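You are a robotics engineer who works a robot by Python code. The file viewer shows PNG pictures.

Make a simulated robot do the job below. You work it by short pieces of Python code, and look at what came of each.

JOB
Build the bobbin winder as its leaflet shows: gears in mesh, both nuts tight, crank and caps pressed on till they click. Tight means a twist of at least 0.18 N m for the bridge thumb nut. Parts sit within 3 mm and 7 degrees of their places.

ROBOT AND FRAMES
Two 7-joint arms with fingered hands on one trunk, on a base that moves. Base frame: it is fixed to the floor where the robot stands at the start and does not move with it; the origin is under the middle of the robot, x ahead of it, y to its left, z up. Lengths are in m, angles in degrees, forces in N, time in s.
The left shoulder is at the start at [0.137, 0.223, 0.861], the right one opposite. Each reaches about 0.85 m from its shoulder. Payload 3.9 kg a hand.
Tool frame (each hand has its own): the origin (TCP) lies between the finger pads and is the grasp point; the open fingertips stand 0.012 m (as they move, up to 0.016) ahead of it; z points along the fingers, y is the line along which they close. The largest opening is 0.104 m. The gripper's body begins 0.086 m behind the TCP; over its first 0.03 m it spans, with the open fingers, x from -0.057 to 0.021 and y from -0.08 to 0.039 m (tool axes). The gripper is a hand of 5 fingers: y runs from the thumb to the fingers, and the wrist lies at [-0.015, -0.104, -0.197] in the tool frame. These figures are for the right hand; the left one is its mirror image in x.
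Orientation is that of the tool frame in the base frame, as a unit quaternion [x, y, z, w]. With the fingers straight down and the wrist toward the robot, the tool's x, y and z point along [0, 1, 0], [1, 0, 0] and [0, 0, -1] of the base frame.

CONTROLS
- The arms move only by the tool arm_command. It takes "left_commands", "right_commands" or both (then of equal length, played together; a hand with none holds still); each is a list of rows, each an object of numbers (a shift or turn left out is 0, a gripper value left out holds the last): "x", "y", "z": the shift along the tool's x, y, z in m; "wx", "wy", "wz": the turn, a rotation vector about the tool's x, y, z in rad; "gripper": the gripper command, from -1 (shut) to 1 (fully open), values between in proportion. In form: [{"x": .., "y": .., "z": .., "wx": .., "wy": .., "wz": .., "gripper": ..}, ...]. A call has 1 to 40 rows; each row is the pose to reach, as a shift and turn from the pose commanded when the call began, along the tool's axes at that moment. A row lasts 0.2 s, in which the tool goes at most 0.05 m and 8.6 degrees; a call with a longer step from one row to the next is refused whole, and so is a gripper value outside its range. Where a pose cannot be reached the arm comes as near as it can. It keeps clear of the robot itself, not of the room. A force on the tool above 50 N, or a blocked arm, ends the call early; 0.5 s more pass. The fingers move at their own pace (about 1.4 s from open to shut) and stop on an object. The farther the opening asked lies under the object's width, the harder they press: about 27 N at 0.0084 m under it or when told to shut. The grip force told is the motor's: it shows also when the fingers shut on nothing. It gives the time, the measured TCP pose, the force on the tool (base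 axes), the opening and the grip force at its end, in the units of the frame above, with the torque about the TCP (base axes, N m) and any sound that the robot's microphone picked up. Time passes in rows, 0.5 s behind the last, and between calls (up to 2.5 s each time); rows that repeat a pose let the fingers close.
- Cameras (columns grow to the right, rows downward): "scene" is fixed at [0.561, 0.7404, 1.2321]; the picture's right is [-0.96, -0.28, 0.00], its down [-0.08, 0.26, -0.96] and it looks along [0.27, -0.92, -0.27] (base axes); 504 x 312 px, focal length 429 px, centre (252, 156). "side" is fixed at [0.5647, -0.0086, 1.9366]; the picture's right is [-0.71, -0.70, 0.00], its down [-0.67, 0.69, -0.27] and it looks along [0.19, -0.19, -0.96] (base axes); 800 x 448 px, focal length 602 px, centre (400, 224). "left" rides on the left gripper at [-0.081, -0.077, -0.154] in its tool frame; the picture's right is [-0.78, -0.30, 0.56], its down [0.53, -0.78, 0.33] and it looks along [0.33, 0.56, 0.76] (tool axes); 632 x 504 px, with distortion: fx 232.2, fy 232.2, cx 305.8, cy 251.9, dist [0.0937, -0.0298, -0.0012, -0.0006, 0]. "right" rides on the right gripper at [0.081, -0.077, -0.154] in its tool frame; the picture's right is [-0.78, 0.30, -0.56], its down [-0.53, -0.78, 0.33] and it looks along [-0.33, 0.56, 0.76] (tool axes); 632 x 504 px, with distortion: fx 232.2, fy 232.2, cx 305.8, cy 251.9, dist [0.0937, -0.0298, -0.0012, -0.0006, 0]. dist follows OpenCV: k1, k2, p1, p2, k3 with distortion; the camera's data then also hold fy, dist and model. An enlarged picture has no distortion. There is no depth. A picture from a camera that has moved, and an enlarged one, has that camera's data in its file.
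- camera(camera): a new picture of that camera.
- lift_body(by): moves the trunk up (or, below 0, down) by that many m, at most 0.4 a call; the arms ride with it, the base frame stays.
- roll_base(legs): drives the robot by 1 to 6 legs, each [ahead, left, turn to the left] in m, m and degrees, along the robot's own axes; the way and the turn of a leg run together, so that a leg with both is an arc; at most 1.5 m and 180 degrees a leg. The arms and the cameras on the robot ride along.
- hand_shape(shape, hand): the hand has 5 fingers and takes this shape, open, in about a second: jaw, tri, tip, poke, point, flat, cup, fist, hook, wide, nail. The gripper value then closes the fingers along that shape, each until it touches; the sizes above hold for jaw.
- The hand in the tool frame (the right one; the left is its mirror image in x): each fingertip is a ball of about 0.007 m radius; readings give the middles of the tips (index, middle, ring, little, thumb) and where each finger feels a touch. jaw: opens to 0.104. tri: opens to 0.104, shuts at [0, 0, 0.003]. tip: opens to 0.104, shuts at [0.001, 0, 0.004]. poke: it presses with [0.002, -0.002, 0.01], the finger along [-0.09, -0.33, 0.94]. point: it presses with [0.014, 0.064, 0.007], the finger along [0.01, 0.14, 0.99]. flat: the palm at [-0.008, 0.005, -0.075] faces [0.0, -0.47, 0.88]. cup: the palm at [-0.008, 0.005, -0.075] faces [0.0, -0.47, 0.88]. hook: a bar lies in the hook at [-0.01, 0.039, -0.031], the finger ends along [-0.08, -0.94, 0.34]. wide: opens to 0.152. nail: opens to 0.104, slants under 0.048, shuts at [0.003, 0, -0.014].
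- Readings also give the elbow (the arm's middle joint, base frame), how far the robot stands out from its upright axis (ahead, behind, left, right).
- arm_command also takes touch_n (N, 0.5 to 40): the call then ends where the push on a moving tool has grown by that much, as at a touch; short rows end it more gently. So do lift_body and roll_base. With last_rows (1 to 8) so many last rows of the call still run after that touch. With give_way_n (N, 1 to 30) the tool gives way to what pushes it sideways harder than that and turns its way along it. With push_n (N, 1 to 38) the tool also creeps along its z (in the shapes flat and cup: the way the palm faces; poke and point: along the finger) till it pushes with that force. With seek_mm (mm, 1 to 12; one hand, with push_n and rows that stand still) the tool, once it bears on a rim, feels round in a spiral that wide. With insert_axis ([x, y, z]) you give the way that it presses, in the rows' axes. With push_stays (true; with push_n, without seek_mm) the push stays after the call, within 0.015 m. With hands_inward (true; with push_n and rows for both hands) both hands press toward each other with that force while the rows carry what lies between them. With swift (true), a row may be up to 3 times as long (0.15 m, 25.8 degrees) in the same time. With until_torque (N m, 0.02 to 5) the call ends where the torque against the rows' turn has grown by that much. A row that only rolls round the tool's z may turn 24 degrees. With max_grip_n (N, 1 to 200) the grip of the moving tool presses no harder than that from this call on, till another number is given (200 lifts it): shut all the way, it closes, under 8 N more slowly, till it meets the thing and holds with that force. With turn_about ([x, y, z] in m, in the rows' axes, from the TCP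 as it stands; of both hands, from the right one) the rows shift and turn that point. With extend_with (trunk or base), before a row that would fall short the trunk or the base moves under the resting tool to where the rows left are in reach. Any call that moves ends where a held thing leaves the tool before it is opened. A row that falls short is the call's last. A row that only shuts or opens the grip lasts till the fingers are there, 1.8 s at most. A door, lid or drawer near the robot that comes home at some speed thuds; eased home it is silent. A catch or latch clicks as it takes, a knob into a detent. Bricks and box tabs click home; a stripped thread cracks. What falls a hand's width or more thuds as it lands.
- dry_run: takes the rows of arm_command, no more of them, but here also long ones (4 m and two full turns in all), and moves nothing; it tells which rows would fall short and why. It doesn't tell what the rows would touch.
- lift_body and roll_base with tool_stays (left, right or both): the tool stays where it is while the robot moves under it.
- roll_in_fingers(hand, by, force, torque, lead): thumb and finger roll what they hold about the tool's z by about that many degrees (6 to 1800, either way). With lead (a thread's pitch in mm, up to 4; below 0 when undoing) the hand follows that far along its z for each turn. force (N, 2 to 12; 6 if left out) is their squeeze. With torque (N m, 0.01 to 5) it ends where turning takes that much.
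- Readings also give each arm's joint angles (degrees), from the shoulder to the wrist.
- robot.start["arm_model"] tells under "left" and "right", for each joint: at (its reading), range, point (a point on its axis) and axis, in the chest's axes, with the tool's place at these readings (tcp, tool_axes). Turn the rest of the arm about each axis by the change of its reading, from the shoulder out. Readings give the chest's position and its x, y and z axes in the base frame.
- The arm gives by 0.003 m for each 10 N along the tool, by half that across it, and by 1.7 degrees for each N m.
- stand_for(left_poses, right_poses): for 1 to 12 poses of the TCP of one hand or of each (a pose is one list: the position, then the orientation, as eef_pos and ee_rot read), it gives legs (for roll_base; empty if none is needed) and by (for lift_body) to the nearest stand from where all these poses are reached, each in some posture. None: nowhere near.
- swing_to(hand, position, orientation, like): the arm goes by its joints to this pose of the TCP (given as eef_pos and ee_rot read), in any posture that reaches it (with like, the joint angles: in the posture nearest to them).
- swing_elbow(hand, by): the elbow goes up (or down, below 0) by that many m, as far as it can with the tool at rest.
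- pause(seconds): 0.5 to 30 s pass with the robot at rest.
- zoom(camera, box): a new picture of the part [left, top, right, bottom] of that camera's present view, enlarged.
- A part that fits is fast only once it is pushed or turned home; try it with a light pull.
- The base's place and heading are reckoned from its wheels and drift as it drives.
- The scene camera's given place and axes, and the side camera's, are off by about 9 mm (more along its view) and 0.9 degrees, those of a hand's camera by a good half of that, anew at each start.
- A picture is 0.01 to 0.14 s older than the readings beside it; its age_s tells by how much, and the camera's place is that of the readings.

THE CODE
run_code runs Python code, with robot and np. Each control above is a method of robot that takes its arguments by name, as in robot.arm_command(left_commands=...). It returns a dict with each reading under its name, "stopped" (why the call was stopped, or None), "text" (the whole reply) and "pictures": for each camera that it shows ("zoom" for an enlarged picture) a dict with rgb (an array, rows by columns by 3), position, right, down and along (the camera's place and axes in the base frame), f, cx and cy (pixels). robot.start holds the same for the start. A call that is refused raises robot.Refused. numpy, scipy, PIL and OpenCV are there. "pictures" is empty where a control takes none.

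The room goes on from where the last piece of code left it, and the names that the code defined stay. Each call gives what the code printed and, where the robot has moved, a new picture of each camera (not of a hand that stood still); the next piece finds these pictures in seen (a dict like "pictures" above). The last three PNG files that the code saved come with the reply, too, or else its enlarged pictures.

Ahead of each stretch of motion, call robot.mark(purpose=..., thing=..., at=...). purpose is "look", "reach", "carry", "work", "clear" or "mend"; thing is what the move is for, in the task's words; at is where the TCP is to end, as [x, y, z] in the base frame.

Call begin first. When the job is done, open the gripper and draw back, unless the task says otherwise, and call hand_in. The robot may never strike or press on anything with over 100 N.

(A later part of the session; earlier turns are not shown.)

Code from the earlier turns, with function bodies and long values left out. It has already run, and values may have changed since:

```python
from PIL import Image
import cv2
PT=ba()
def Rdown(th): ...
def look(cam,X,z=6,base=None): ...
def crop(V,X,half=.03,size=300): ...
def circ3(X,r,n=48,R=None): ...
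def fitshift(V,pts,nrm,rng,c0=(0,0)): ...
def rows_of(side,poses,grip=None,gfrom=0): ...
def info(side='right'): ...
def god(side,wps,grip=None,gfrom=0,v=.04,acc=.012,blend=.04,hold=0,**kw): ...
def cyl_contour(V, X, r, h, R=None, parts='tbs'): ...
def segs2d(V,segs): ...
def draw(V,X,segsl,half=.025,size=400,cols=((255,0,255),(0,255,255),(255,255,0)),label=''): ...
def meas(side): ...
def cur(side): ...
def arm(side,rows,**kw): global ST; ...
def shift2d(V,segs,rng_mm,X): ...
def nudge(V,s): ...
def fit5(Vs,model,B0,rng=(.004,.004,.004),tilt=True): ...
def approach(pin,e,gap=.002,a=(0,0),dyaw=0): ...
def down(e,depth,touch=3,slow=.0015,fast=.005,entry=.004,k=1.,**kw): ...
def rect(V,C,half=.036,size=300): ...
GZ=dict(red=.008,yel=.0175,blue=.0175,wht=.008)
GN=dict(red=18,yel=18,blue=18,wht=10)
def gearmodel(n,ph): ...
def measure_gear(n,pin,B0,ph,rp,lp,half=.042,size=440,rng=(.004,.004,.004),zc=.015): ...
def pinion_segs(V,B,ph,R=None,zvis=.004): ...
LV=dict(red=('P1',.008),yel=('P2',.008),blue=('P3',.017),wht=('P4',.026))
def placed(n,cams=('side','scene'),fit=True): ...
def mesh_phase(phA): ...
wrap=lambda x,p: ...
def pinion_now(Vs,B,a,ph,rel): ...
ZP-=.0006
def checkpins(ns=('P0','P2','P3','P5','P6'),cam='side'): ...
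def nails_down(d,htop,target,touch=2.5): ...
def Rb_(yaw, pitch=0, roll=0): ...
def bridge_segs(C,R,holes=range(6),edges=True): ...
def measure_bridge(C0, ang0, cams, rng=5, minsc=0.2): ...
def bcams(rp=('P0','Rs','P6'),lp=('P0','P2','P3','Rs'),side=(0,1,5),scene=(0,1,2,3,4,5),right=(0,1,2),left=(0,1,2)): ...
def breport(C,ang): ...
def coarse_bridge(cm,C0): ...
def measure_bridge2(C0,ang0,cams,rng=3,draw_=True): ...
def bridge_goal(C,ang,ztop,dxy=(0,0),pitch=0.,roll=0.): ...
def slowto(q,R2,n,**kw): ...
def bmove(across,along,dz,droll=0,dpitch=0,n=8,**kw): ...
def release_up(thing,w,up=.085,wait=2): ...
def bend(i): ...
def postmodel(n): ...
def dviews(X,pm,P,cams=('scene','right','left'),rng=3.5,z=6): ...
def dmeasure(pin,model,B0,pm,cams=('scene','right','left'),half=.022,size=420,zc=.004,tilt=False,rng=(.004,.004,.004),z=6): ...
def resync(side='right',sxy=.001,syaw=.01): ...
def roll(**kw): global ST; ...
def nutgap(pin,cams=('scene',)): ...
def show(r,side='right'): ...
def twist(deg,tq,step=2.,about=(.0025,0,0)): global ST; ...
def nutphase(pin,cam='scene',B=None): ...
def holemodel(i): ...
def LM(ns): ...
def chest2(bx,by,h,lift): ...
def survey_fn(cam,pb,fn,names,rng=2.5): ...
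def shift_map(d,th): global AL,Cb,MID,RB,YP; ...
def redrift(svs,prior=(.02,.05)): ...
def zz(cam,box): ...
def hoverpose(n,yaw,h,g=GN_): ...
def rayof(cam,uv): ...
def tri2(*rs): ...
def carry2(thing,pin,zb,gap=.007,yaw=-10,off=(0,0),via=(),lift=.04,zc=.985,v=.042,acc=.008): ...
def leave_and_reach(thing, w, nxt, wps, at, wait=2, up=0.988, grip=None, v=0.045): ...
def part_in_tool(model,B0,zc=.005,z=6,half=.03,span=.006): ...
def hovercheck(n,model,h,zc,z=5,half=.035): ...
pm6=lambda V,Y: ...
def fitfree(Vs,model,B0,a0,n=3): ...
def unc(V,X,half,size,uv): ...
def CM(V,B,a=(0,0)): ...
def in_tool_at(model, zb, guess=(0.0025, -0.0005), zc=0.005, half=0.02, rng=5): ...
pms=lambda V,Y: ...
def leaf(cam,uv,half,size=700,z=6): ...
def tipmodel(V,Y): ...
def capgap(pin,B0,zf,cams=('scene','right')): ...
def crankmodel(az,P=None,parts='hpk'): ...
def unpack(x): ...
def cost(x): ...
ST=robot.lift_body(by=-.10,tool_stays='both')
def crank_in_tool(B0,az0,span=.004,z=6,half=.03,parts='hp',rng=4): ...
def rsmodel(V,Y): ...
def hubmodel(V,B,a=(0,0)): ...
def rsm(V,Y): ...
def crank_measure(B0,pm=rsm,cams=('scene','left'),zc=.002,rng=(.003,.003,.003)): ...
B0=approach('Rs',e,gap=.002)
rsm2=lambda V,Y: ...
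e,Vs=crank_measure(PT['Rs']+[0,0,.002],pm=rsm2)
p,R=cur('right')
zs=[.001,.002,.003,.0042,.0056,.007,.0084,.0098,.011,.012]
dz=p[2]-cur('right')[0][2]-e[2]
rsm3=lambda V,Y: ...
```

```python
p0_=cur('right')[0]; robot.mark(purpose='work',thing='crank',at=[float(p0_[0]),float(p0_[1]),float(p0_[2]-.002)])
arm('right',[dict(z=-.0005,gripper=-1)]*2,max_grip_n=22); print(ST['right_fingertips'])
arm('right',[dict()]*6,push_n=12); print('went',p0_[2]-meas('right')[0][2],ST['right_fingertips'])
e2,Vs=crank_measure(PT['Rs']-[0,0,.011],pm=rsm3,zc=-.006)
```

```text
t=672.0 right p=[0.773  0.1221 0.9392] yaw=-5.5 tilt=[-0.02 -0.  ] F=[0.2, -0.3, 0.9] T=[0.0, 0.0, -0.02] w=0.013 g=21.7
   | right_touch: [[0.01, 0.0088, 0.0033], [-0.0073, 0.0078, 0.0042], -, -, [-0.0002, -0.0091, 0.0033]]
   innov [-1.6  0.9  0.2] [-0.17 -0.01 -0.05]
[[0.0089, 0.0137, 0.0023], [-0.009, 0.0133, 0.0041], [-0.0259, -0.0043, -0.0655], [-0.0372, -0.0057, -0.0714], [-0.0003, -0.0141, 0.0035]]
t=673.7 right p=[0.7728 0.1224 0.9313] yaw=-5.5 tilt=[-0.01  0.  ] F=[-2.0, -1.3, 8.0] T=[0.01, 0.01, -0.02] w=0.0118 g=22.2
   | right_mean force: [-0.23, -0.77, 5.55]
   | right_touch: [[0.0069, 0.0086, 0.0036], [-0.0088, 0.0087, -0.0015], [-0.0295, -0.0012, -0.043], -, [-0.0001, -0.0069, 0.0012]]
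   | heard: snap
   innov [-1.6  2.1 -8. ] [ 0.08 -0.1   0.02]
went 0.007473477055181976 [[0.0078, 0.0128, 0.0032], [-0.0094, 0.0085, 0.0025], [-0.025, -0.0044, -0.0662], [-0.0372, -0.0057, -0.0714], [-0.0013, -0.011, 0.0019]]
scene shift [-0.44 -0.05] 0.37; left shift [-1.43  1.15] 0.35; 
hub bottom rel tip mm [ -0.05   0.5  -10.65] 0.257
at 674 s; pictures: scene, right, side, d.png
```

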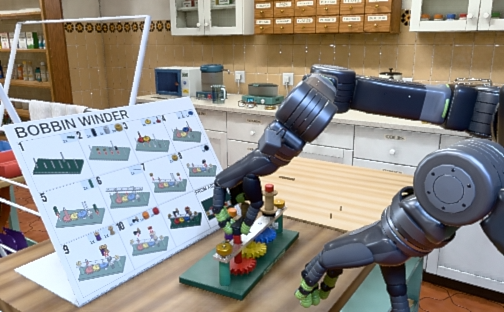

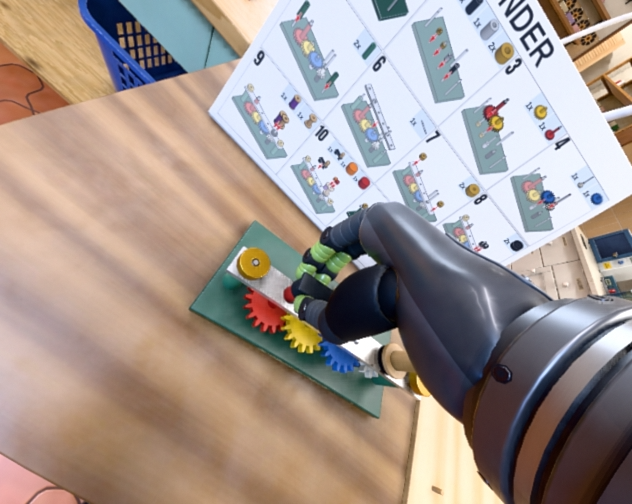

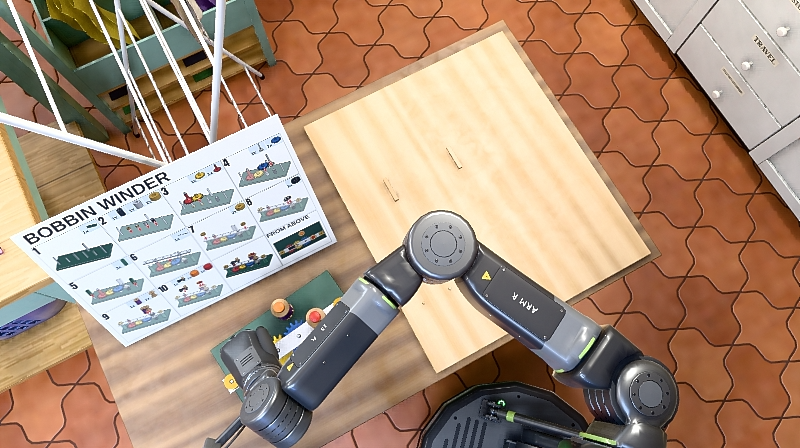

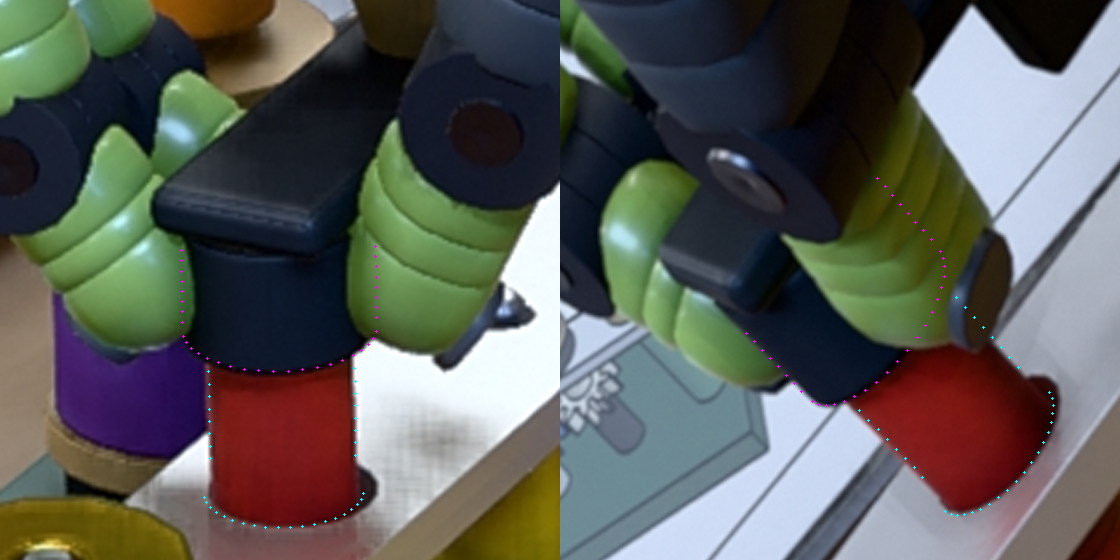

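```python
print(LV,GZ,GN)
Bg=np.r_[PT['P1'][:2],ZP+LV['red'][1]]; Xg=Bg+[0,0,.008]
def gearpics(): return [look('scene',Xg),look('left',Xg,5)]
G0s=gearpics()
p,R=cur('right'); arm('right',rows_of('right',[(p+[0,0,z],R) for z in (.0025,.005,.0068,.0068)])); resync()
e3,Vs=crank_measure(PT['Rs']-[0,0,.009],pm=rsm3,zc=-.006)
G1s=gearpics()
ims=[]
for Va,Vb in zip(G0s,G1s):
    A=crop(Va,Xg,.04,400)[0]; Bm=crop(Vb,Xg,.04,400)[0]; ims.append(np.vstack([A,Bm]))
    ga,gb=[(im[...,0].astype(float)-im[...,1]).clip(0).astype(np.float32)[190:,:] for im in (A,Bm)]
    print(Va.cam,'red shift px (5 px/mm)',cv2.phaseCorrelate(ga,gb))
Image.fromarray(np.hstack(ims)).save('a.png')
```

```text
{'red': ('P1', 0.008), 'yel': ('P2', 0.008), 'blue': ('P3', 0.017), 'wht': ('P4', 0.026)} {'red': 0.008, 'yel': 0.017, 'blue': 0.017, 'wht': 0.008} {'red': 18, 'yel': 18, 'blue': 18, 'wht': 10}
t=674.7 right p=[0.7726 0.1225 0.9357] yaw=-5.5 tilt=[-0.02  0.  ] F=[-0.7, 0.2, -1.7] T=[0.08, 0.03, 0.01] w=0.0116 g=22.0
   | right_touch: [[0.0067, 0.0082, 0.0017], [-0.0074, 0.0087, -0.0021], -, -, [0.001, -0.006, 0.0006]]
   innov [-1.   1.2 -4.8] [0.01 0.15 0.09]
scene shift [-0.16 -0.05] 0.38; left shift [-1.3   1.11] 0.4; 
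hub bottom rel tip mm [ 0.65  0.   -9.65] 0.272
scene red shift px (5 px/mm) ((0.08691808615549235, -0.37766339765428825), 0.14790593836042615)
left red shift px (5 px/mm) ((0.12347252606616621, 0.42213467053238674), 0.08801391477938052)
at 675 s; pictures: scene, side, d.png, a.png
```

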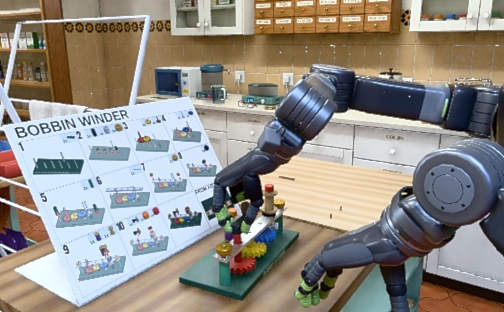

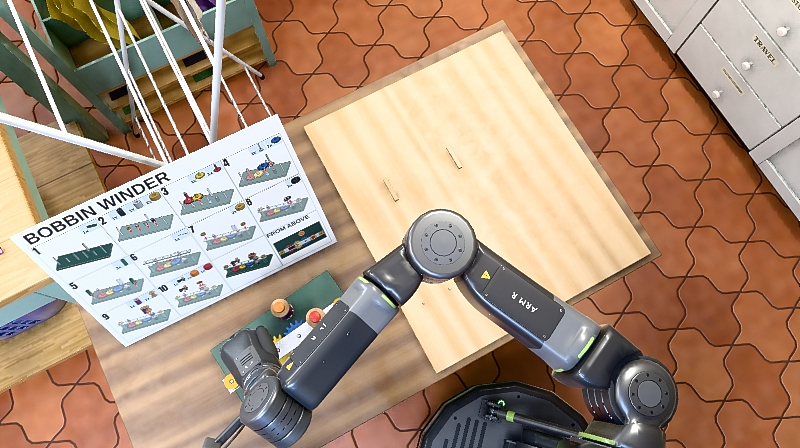

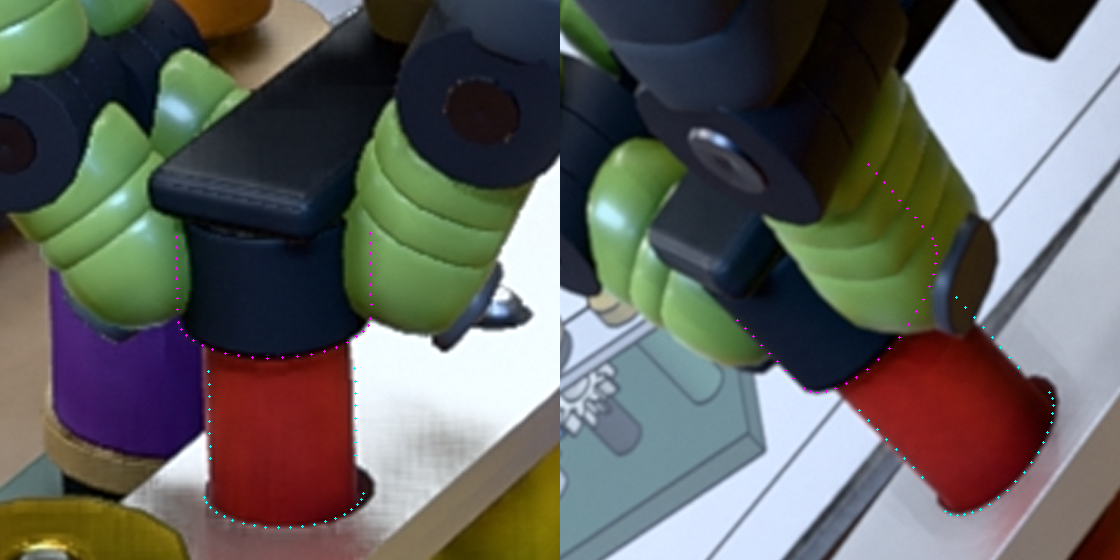

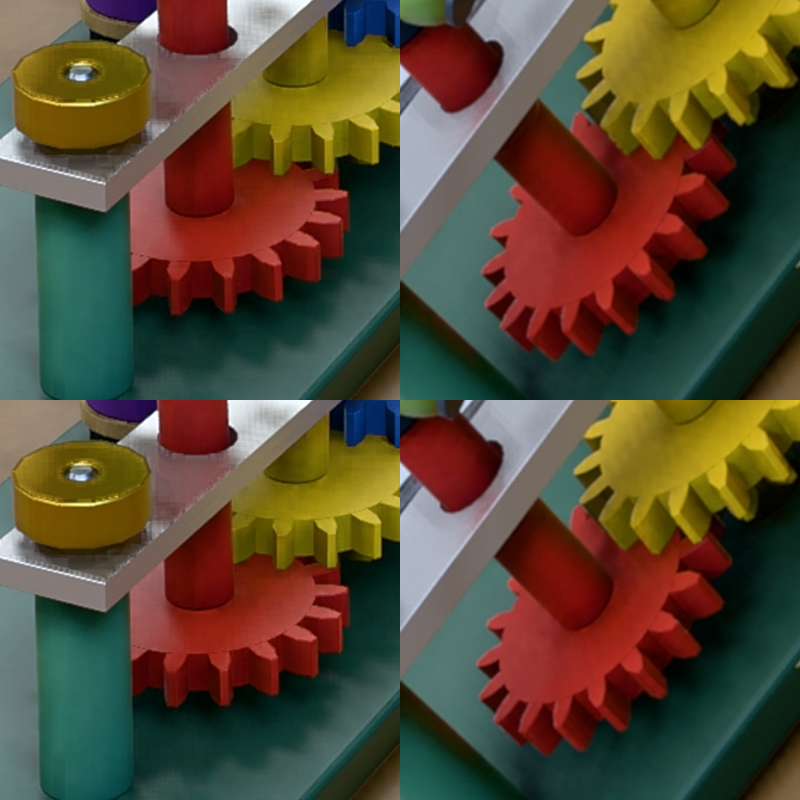

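```python
def crank_az(Vs,B,azs=np.arange(-116,-84,1.),parts='pk'):
    sc=[]
    for az in azs:
        m=crankmodel(az,parts=parts); s=0
        for V in Vs: pts,nr=segs2d(V,m(V,B)); s+=fitshift(V,pts,nr,.8/V.mm(B))[1]
        sc.append(s/len(Vs))
    sc=np.array(sc); print({int(a):round(float(s),3) for a,s in zip(azs,sc) if s>sc.max()-.012}); return azs[sc.argmax()]
Bh=PT['Rs']+e3; Xk=Bh+[-.002,-.014,.018]
Vsc=look('scene',Xk); Vl=look('left',Xk,5); s,_=shift2d(Vl,rsm3(Vl,PT['Rs']),2.5,PT['Rs']); nudge(Vl,s)
Vr=look('right',Xk,5); s,_=shift2d(Vr,crankmodel(-100,parts='hp')(Vr,Bh),4,Bh); nudge(Vr,s)
for V in (Vsc,Vl,Vr): print(V.cam,crank_az([V],Bh,parts='p'))
az=crank_az([Vsc,Vl,Vr],Bh,parts='p'); u=PT['P5']-PT['P0']; print(az,'bridge',np.degrees(np.arctan2(u[1],u[0])))
Image.fromarray(np.hstack([draw(V,Xk,[crankmodel(az)(V,Bh)],.036,500) for V in (Vsc,Vl,Vr)])).save('d.png')
```

```text
{-104: 0.234, -103: 0.234, -102: 0.237, -101: 0.242, -100: 0.246, -99: 0.243, -98: 0.235}
scene -100.0
{-100: 0.216, -99: 0.227, -98: 0.227, -97: 0.224, -96: 0.223, -95: 0.221, -94: 0.22, -93: 0.217}
left -98.0
{-100: 0.253, -99: 0.248}
right -100.0
{-100: 0.238, -99: 0.239, -98: 0.23}
-99.0 bridge -99.59853604219778
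at 675 s; pictures: d.png
```

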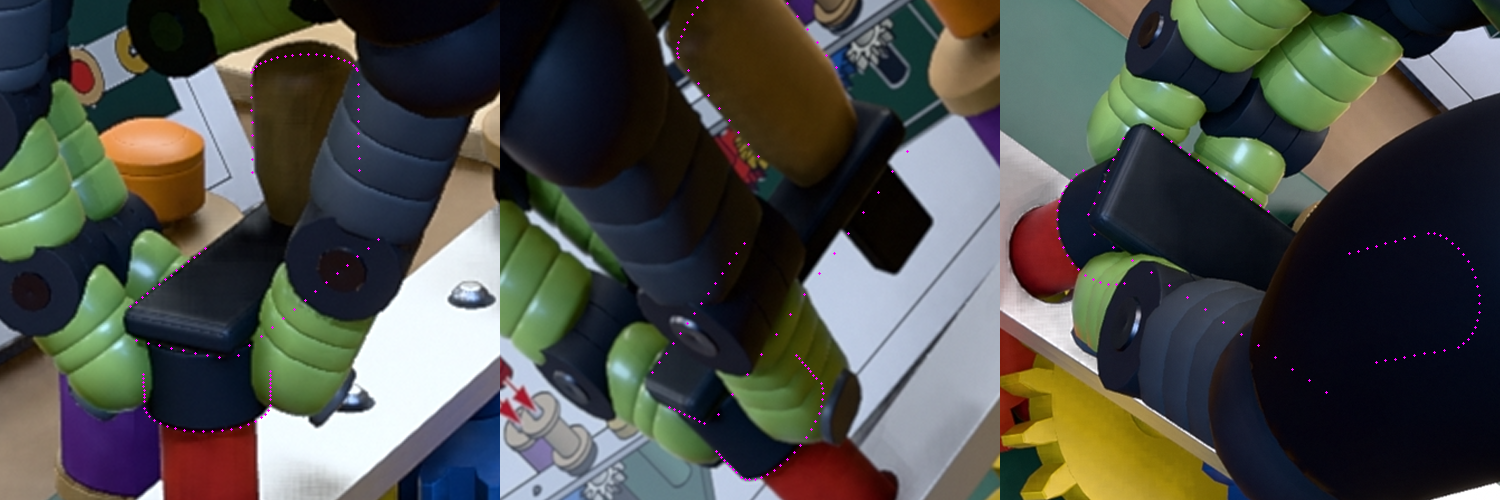

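```python
p,R=cur('right'); E=np.array([.70,-.24,1.01]); robot.mark(purpose='clear',thing='crank',at=[float(v) for v in E])
rows=rows_of('right',[(p+[0,0,z],R) for z in (-.0015,-.003)])+rows_of('right',[(p+[0,0,z],R) for z in (-.003,-.003,.002,.014,.032,.052,.068)],.042)
arm('right',rows); resync()
if not ST['stopped']:
    god('right',[([.755,.0,1.015],Rdown(-5)),(E,Rdown(-12))],grip=.104,gfrom=5,v=.04,blend=.05); info()
C=(PT['P0']+PT['P5'])/2; C[2]=.90
Vs=[look('scene',C,3.2),look('side',C,4)]
Image.fromarray(Vs[0].img).resize((1260,780),Image.LANCZOS).save('a.png'); Image.fromarray(Vs[1].img).resize((1400,784),Image.LANCZOS).save('b.png')
Image.fromarray(look('left',C,2.6).img).resize((1000,797),Image.LANCZOS).save('c.png')
```

```text
t=678.1 right p=[0.7717 0.1235 1.0009] yaw=-5.4 tilt=[-0.02 -0.01] F=[-0.3, -0.7, -0.3] T=[0.01, 0.0, 0.0] w=0.0423 g=0.1
   innov [-1.4  1.4 -0.8] [-0.16 -0.02  0.02]
t=682.0 right p=[ 0.7008 -0.2414  1.0102] yaw=-11.9 tilt=[-0.  0.] F=[-0.7, 0.8, -0.1] T=[-0.02, -0.01, -0.01] w=0.0962 g=0.0
   innov [ 0.7 -3.7  0.4] [0.09 0.07 0.14]
tips [[0.0092, 0.0573, 0.0027], [-0.0094, 0.0595, 0.0039], [-0.0256, -0.0072, -0.0548], [-0.0368, -0.0079, -0.062], [0.0006, -0.0599, 0.001]] 
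q [118.2, 88.7, -81.2, 135.6, 73.7, -106.8, 78.8] elbow [0.5253, -0.51, 1.0958] chest [0.2054, -0.0582, 1.0892]
at 685 s; pictures: scene, right, side, a.png, b.png, c.png
```

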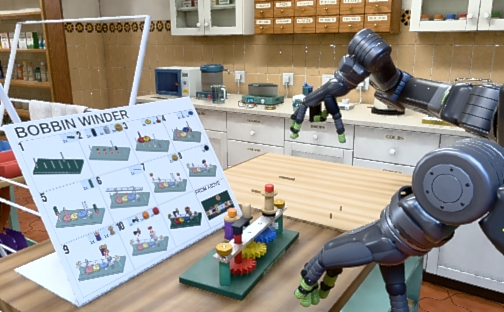

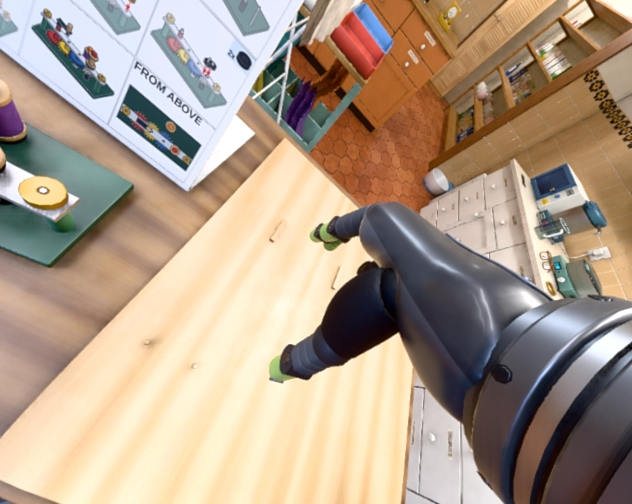

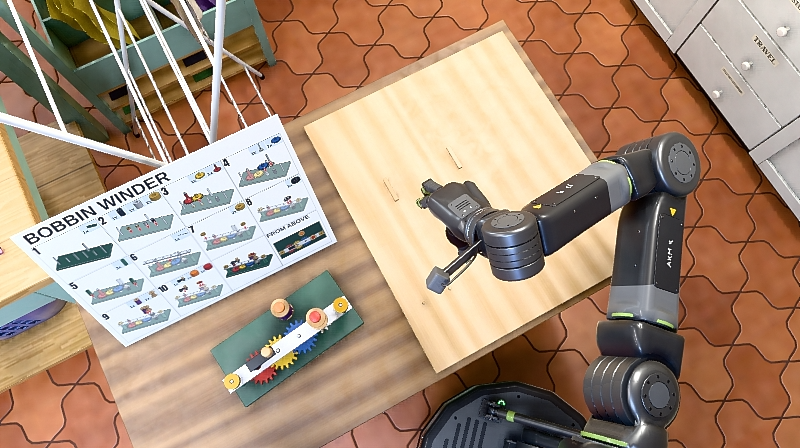

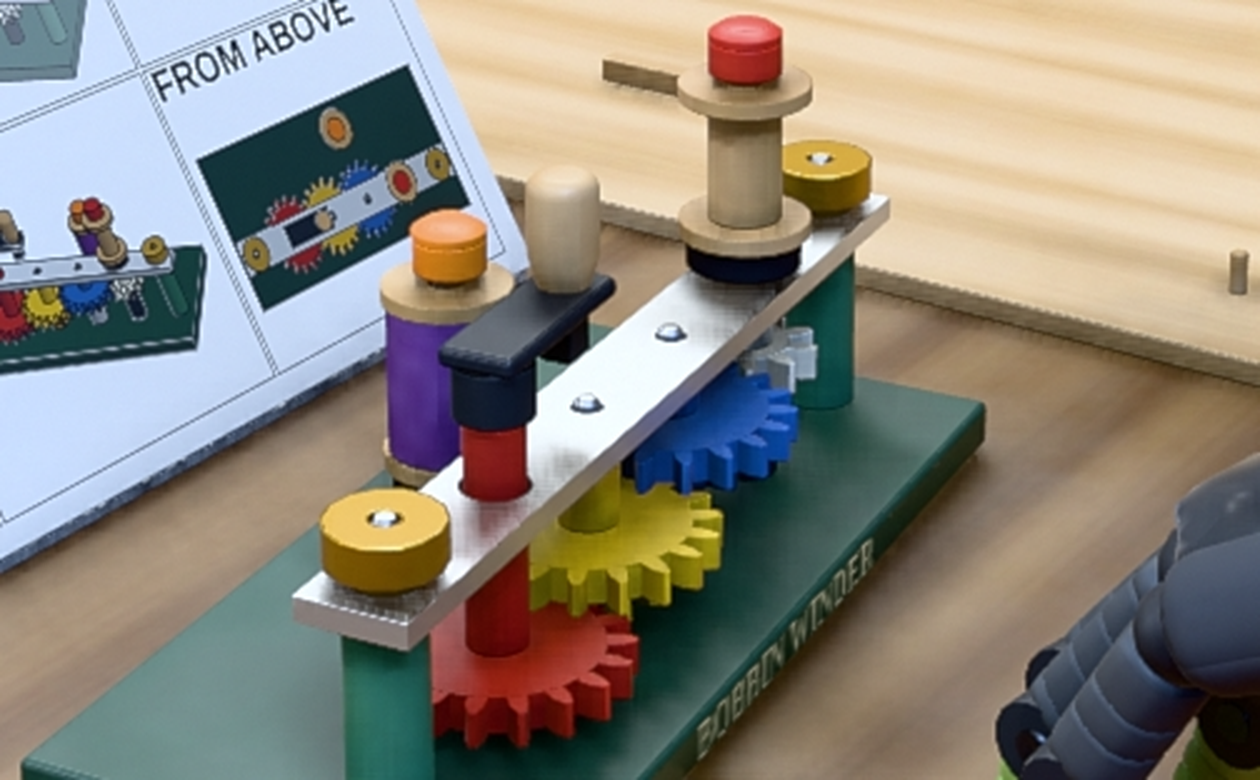

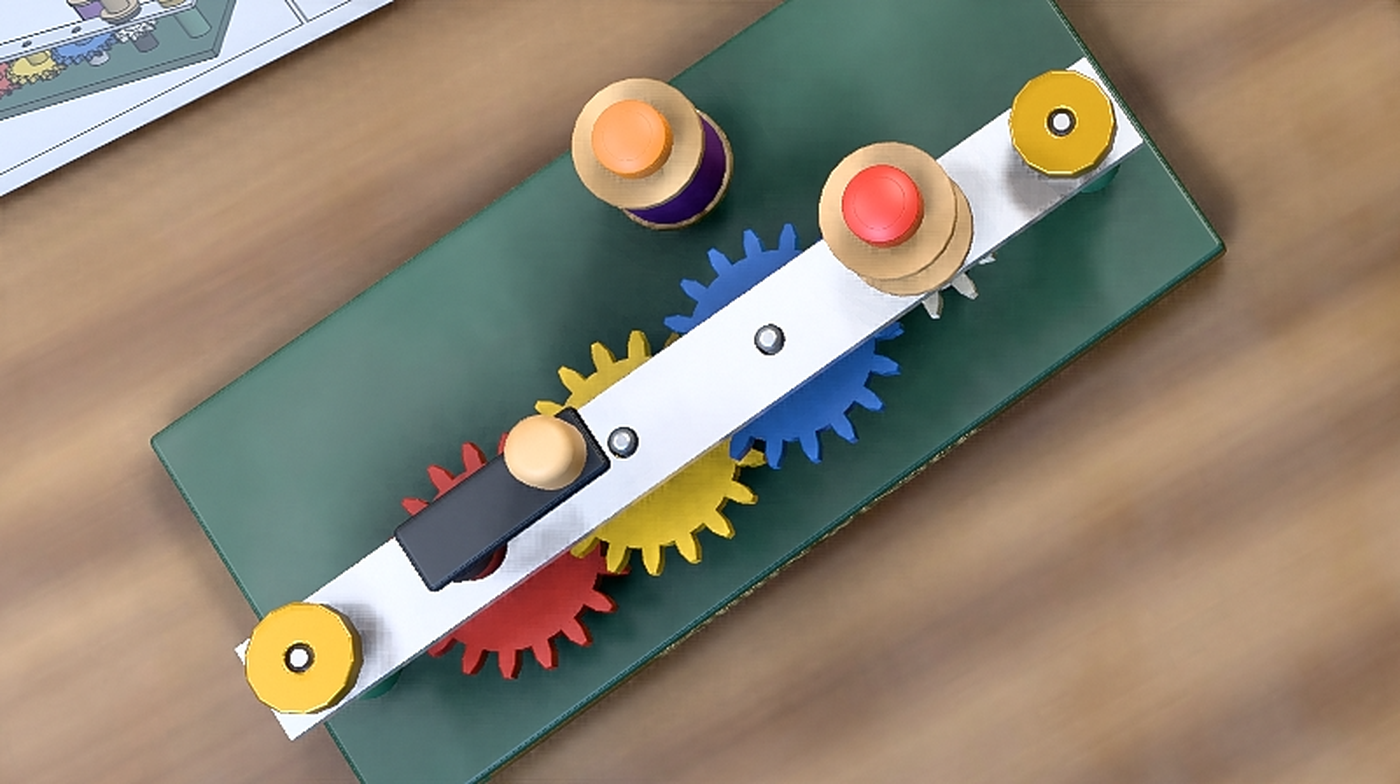

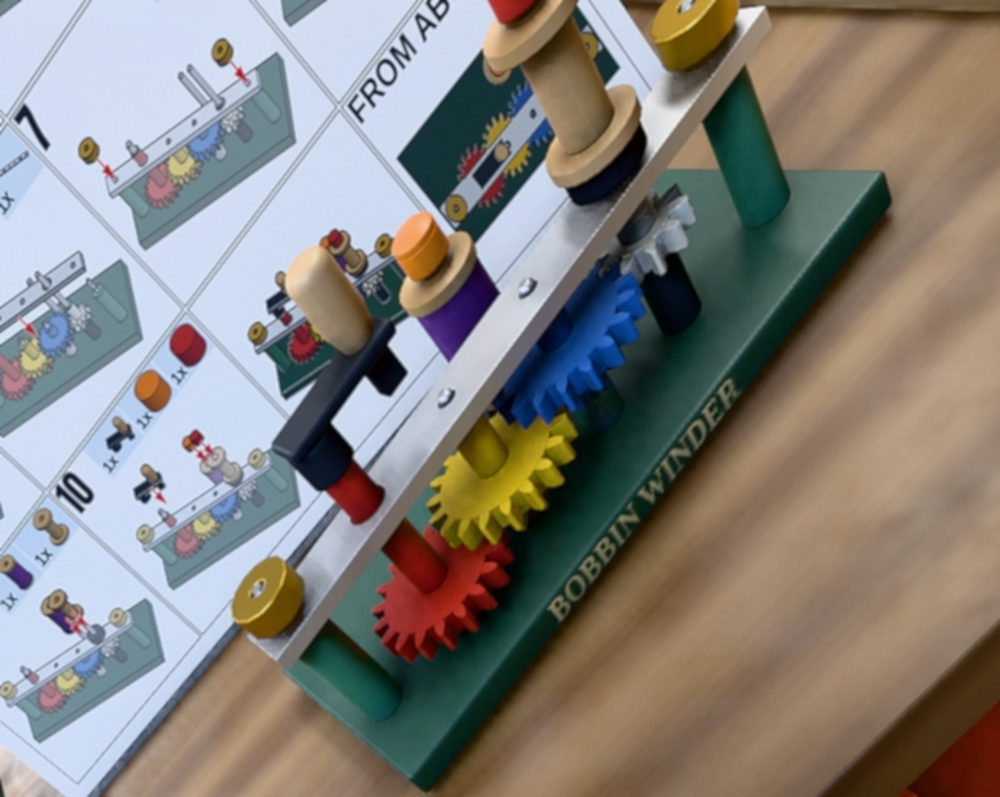

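```python
ims=[]
for n in ('red','yel','blue','wht'):
    ph,B,a,Vs=placed(n); V=Vs[1]; ims.append(draw(V,B+[0,0,.015],[gearmodel(n,ph)(V,B,a)],.04,350))
Image.fromarray(np.hstack(ims)).save('a.png')
checkpins(('P0','P2','P3','P5'))
i0=capgap('P6',PT['P6']-[0,0,.0058],.9072,cams=('scene','side')); i1=capgap('W',PT['W']-[0,0,.007],.953,cams=('scene','side'))
Image.fromarray(np.hstack([i0,i1])).save('b.png')
Bh=PT['Rs']-[0,0,.011]; Xk=Bh+[-.002,-.014,.018]; Vs=[look('scene',Xk),look('side',Xk)]
az=crank_az(Vs,Bh,parts='pk'); B,a,sc=fit5(Vs,crankmodel(az),Bh,(.002,.002,.002)); print('crank',az,((B-PT['Rs'])*1000).round(1),np.degrees(a).round(1),sc)
Image.fromarray(np.hstack([draw(V,Xk,[crankmodel(az)(V,B,a)],.036,500) for V in Vs])).save('c.png')
```

```text
red off seat mm [-0.   0.1  0.5] lean [-1.4  1.4] phase 18.3 score 0.222
yel off seat mm [-0.3  0.2 -0.2] lean [0.5 0.4] phase 2.0 score 0.227
blue off seat mm [ 0.2 -0.2 -0.3] lean [0.6 0.2] phase 13.7 score 0.18
wht off seat mm [-0.6 -0.2  0.9] lean [-0.3 -1.4] phase 0.0 score 0.171
pins moved {'P0': [0.1, 0.0, 0.44], 'P2': [0.4, -0.0, 0.36], 'P3': [0.3, -0.1, 0.34], 'P5': [0.0, -0.1, 0.44]}
cap [-0.3  0.3 -5.5] flange top [ 0.5  0.2 -9.7] gap 4.2
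cap [ 0.3 -0.5 -6.7] flange top [ 0.4 -0.4 -9.8] gap 3.1
{-100: 0.29, -99: 0.284}
crank -100.0 [ -0.2  -1.4 -11.1] [0.4 0.1] 0.30956238799583563
at 703 s; pictures: a.png, b.png, c.png
```

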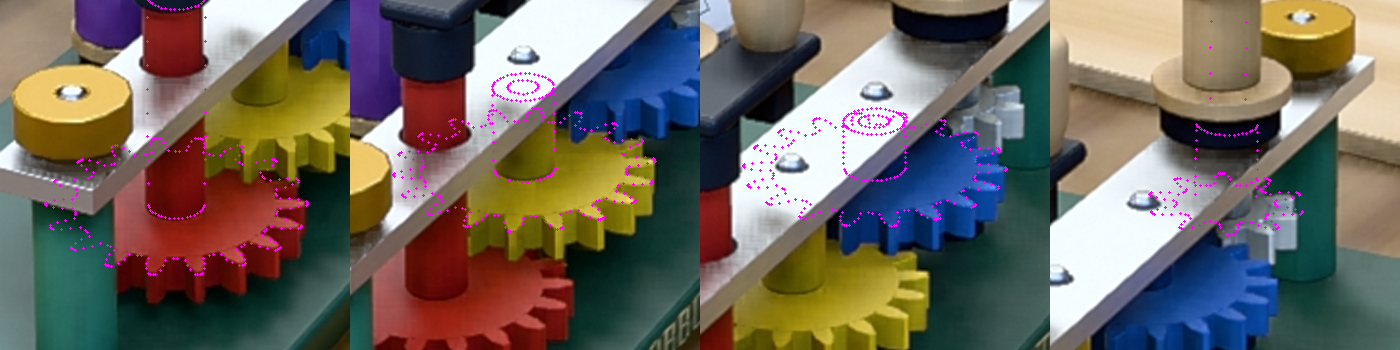

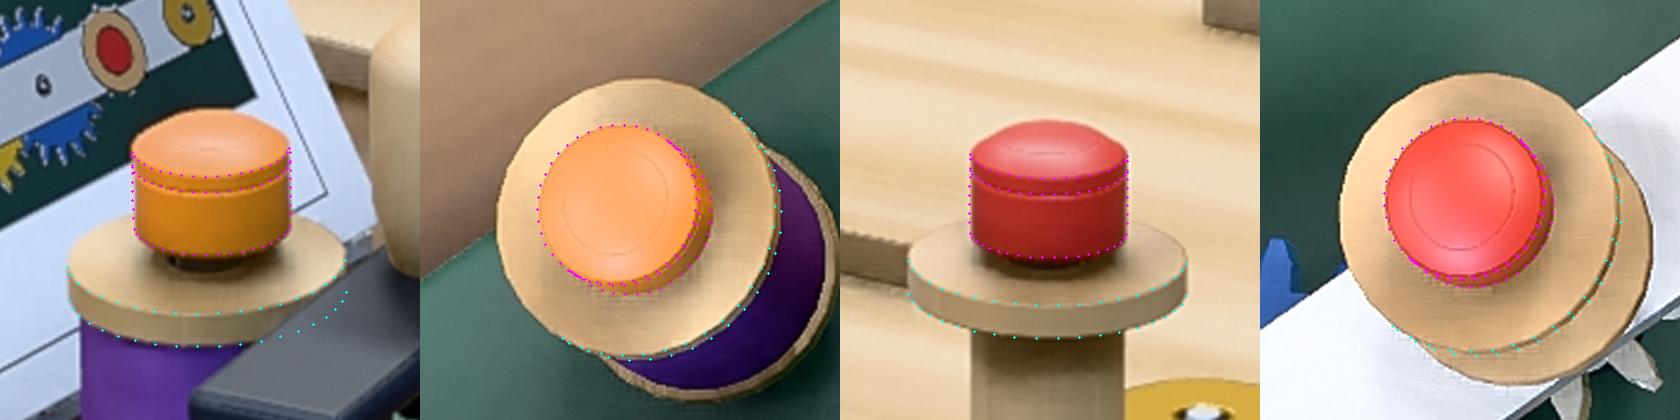

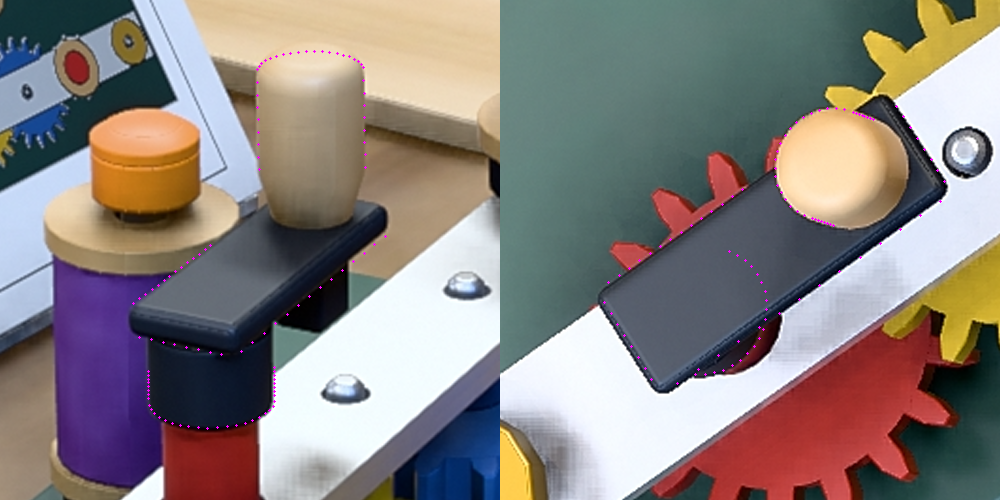

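Request:
hand_in()

```text
Handed in.
```

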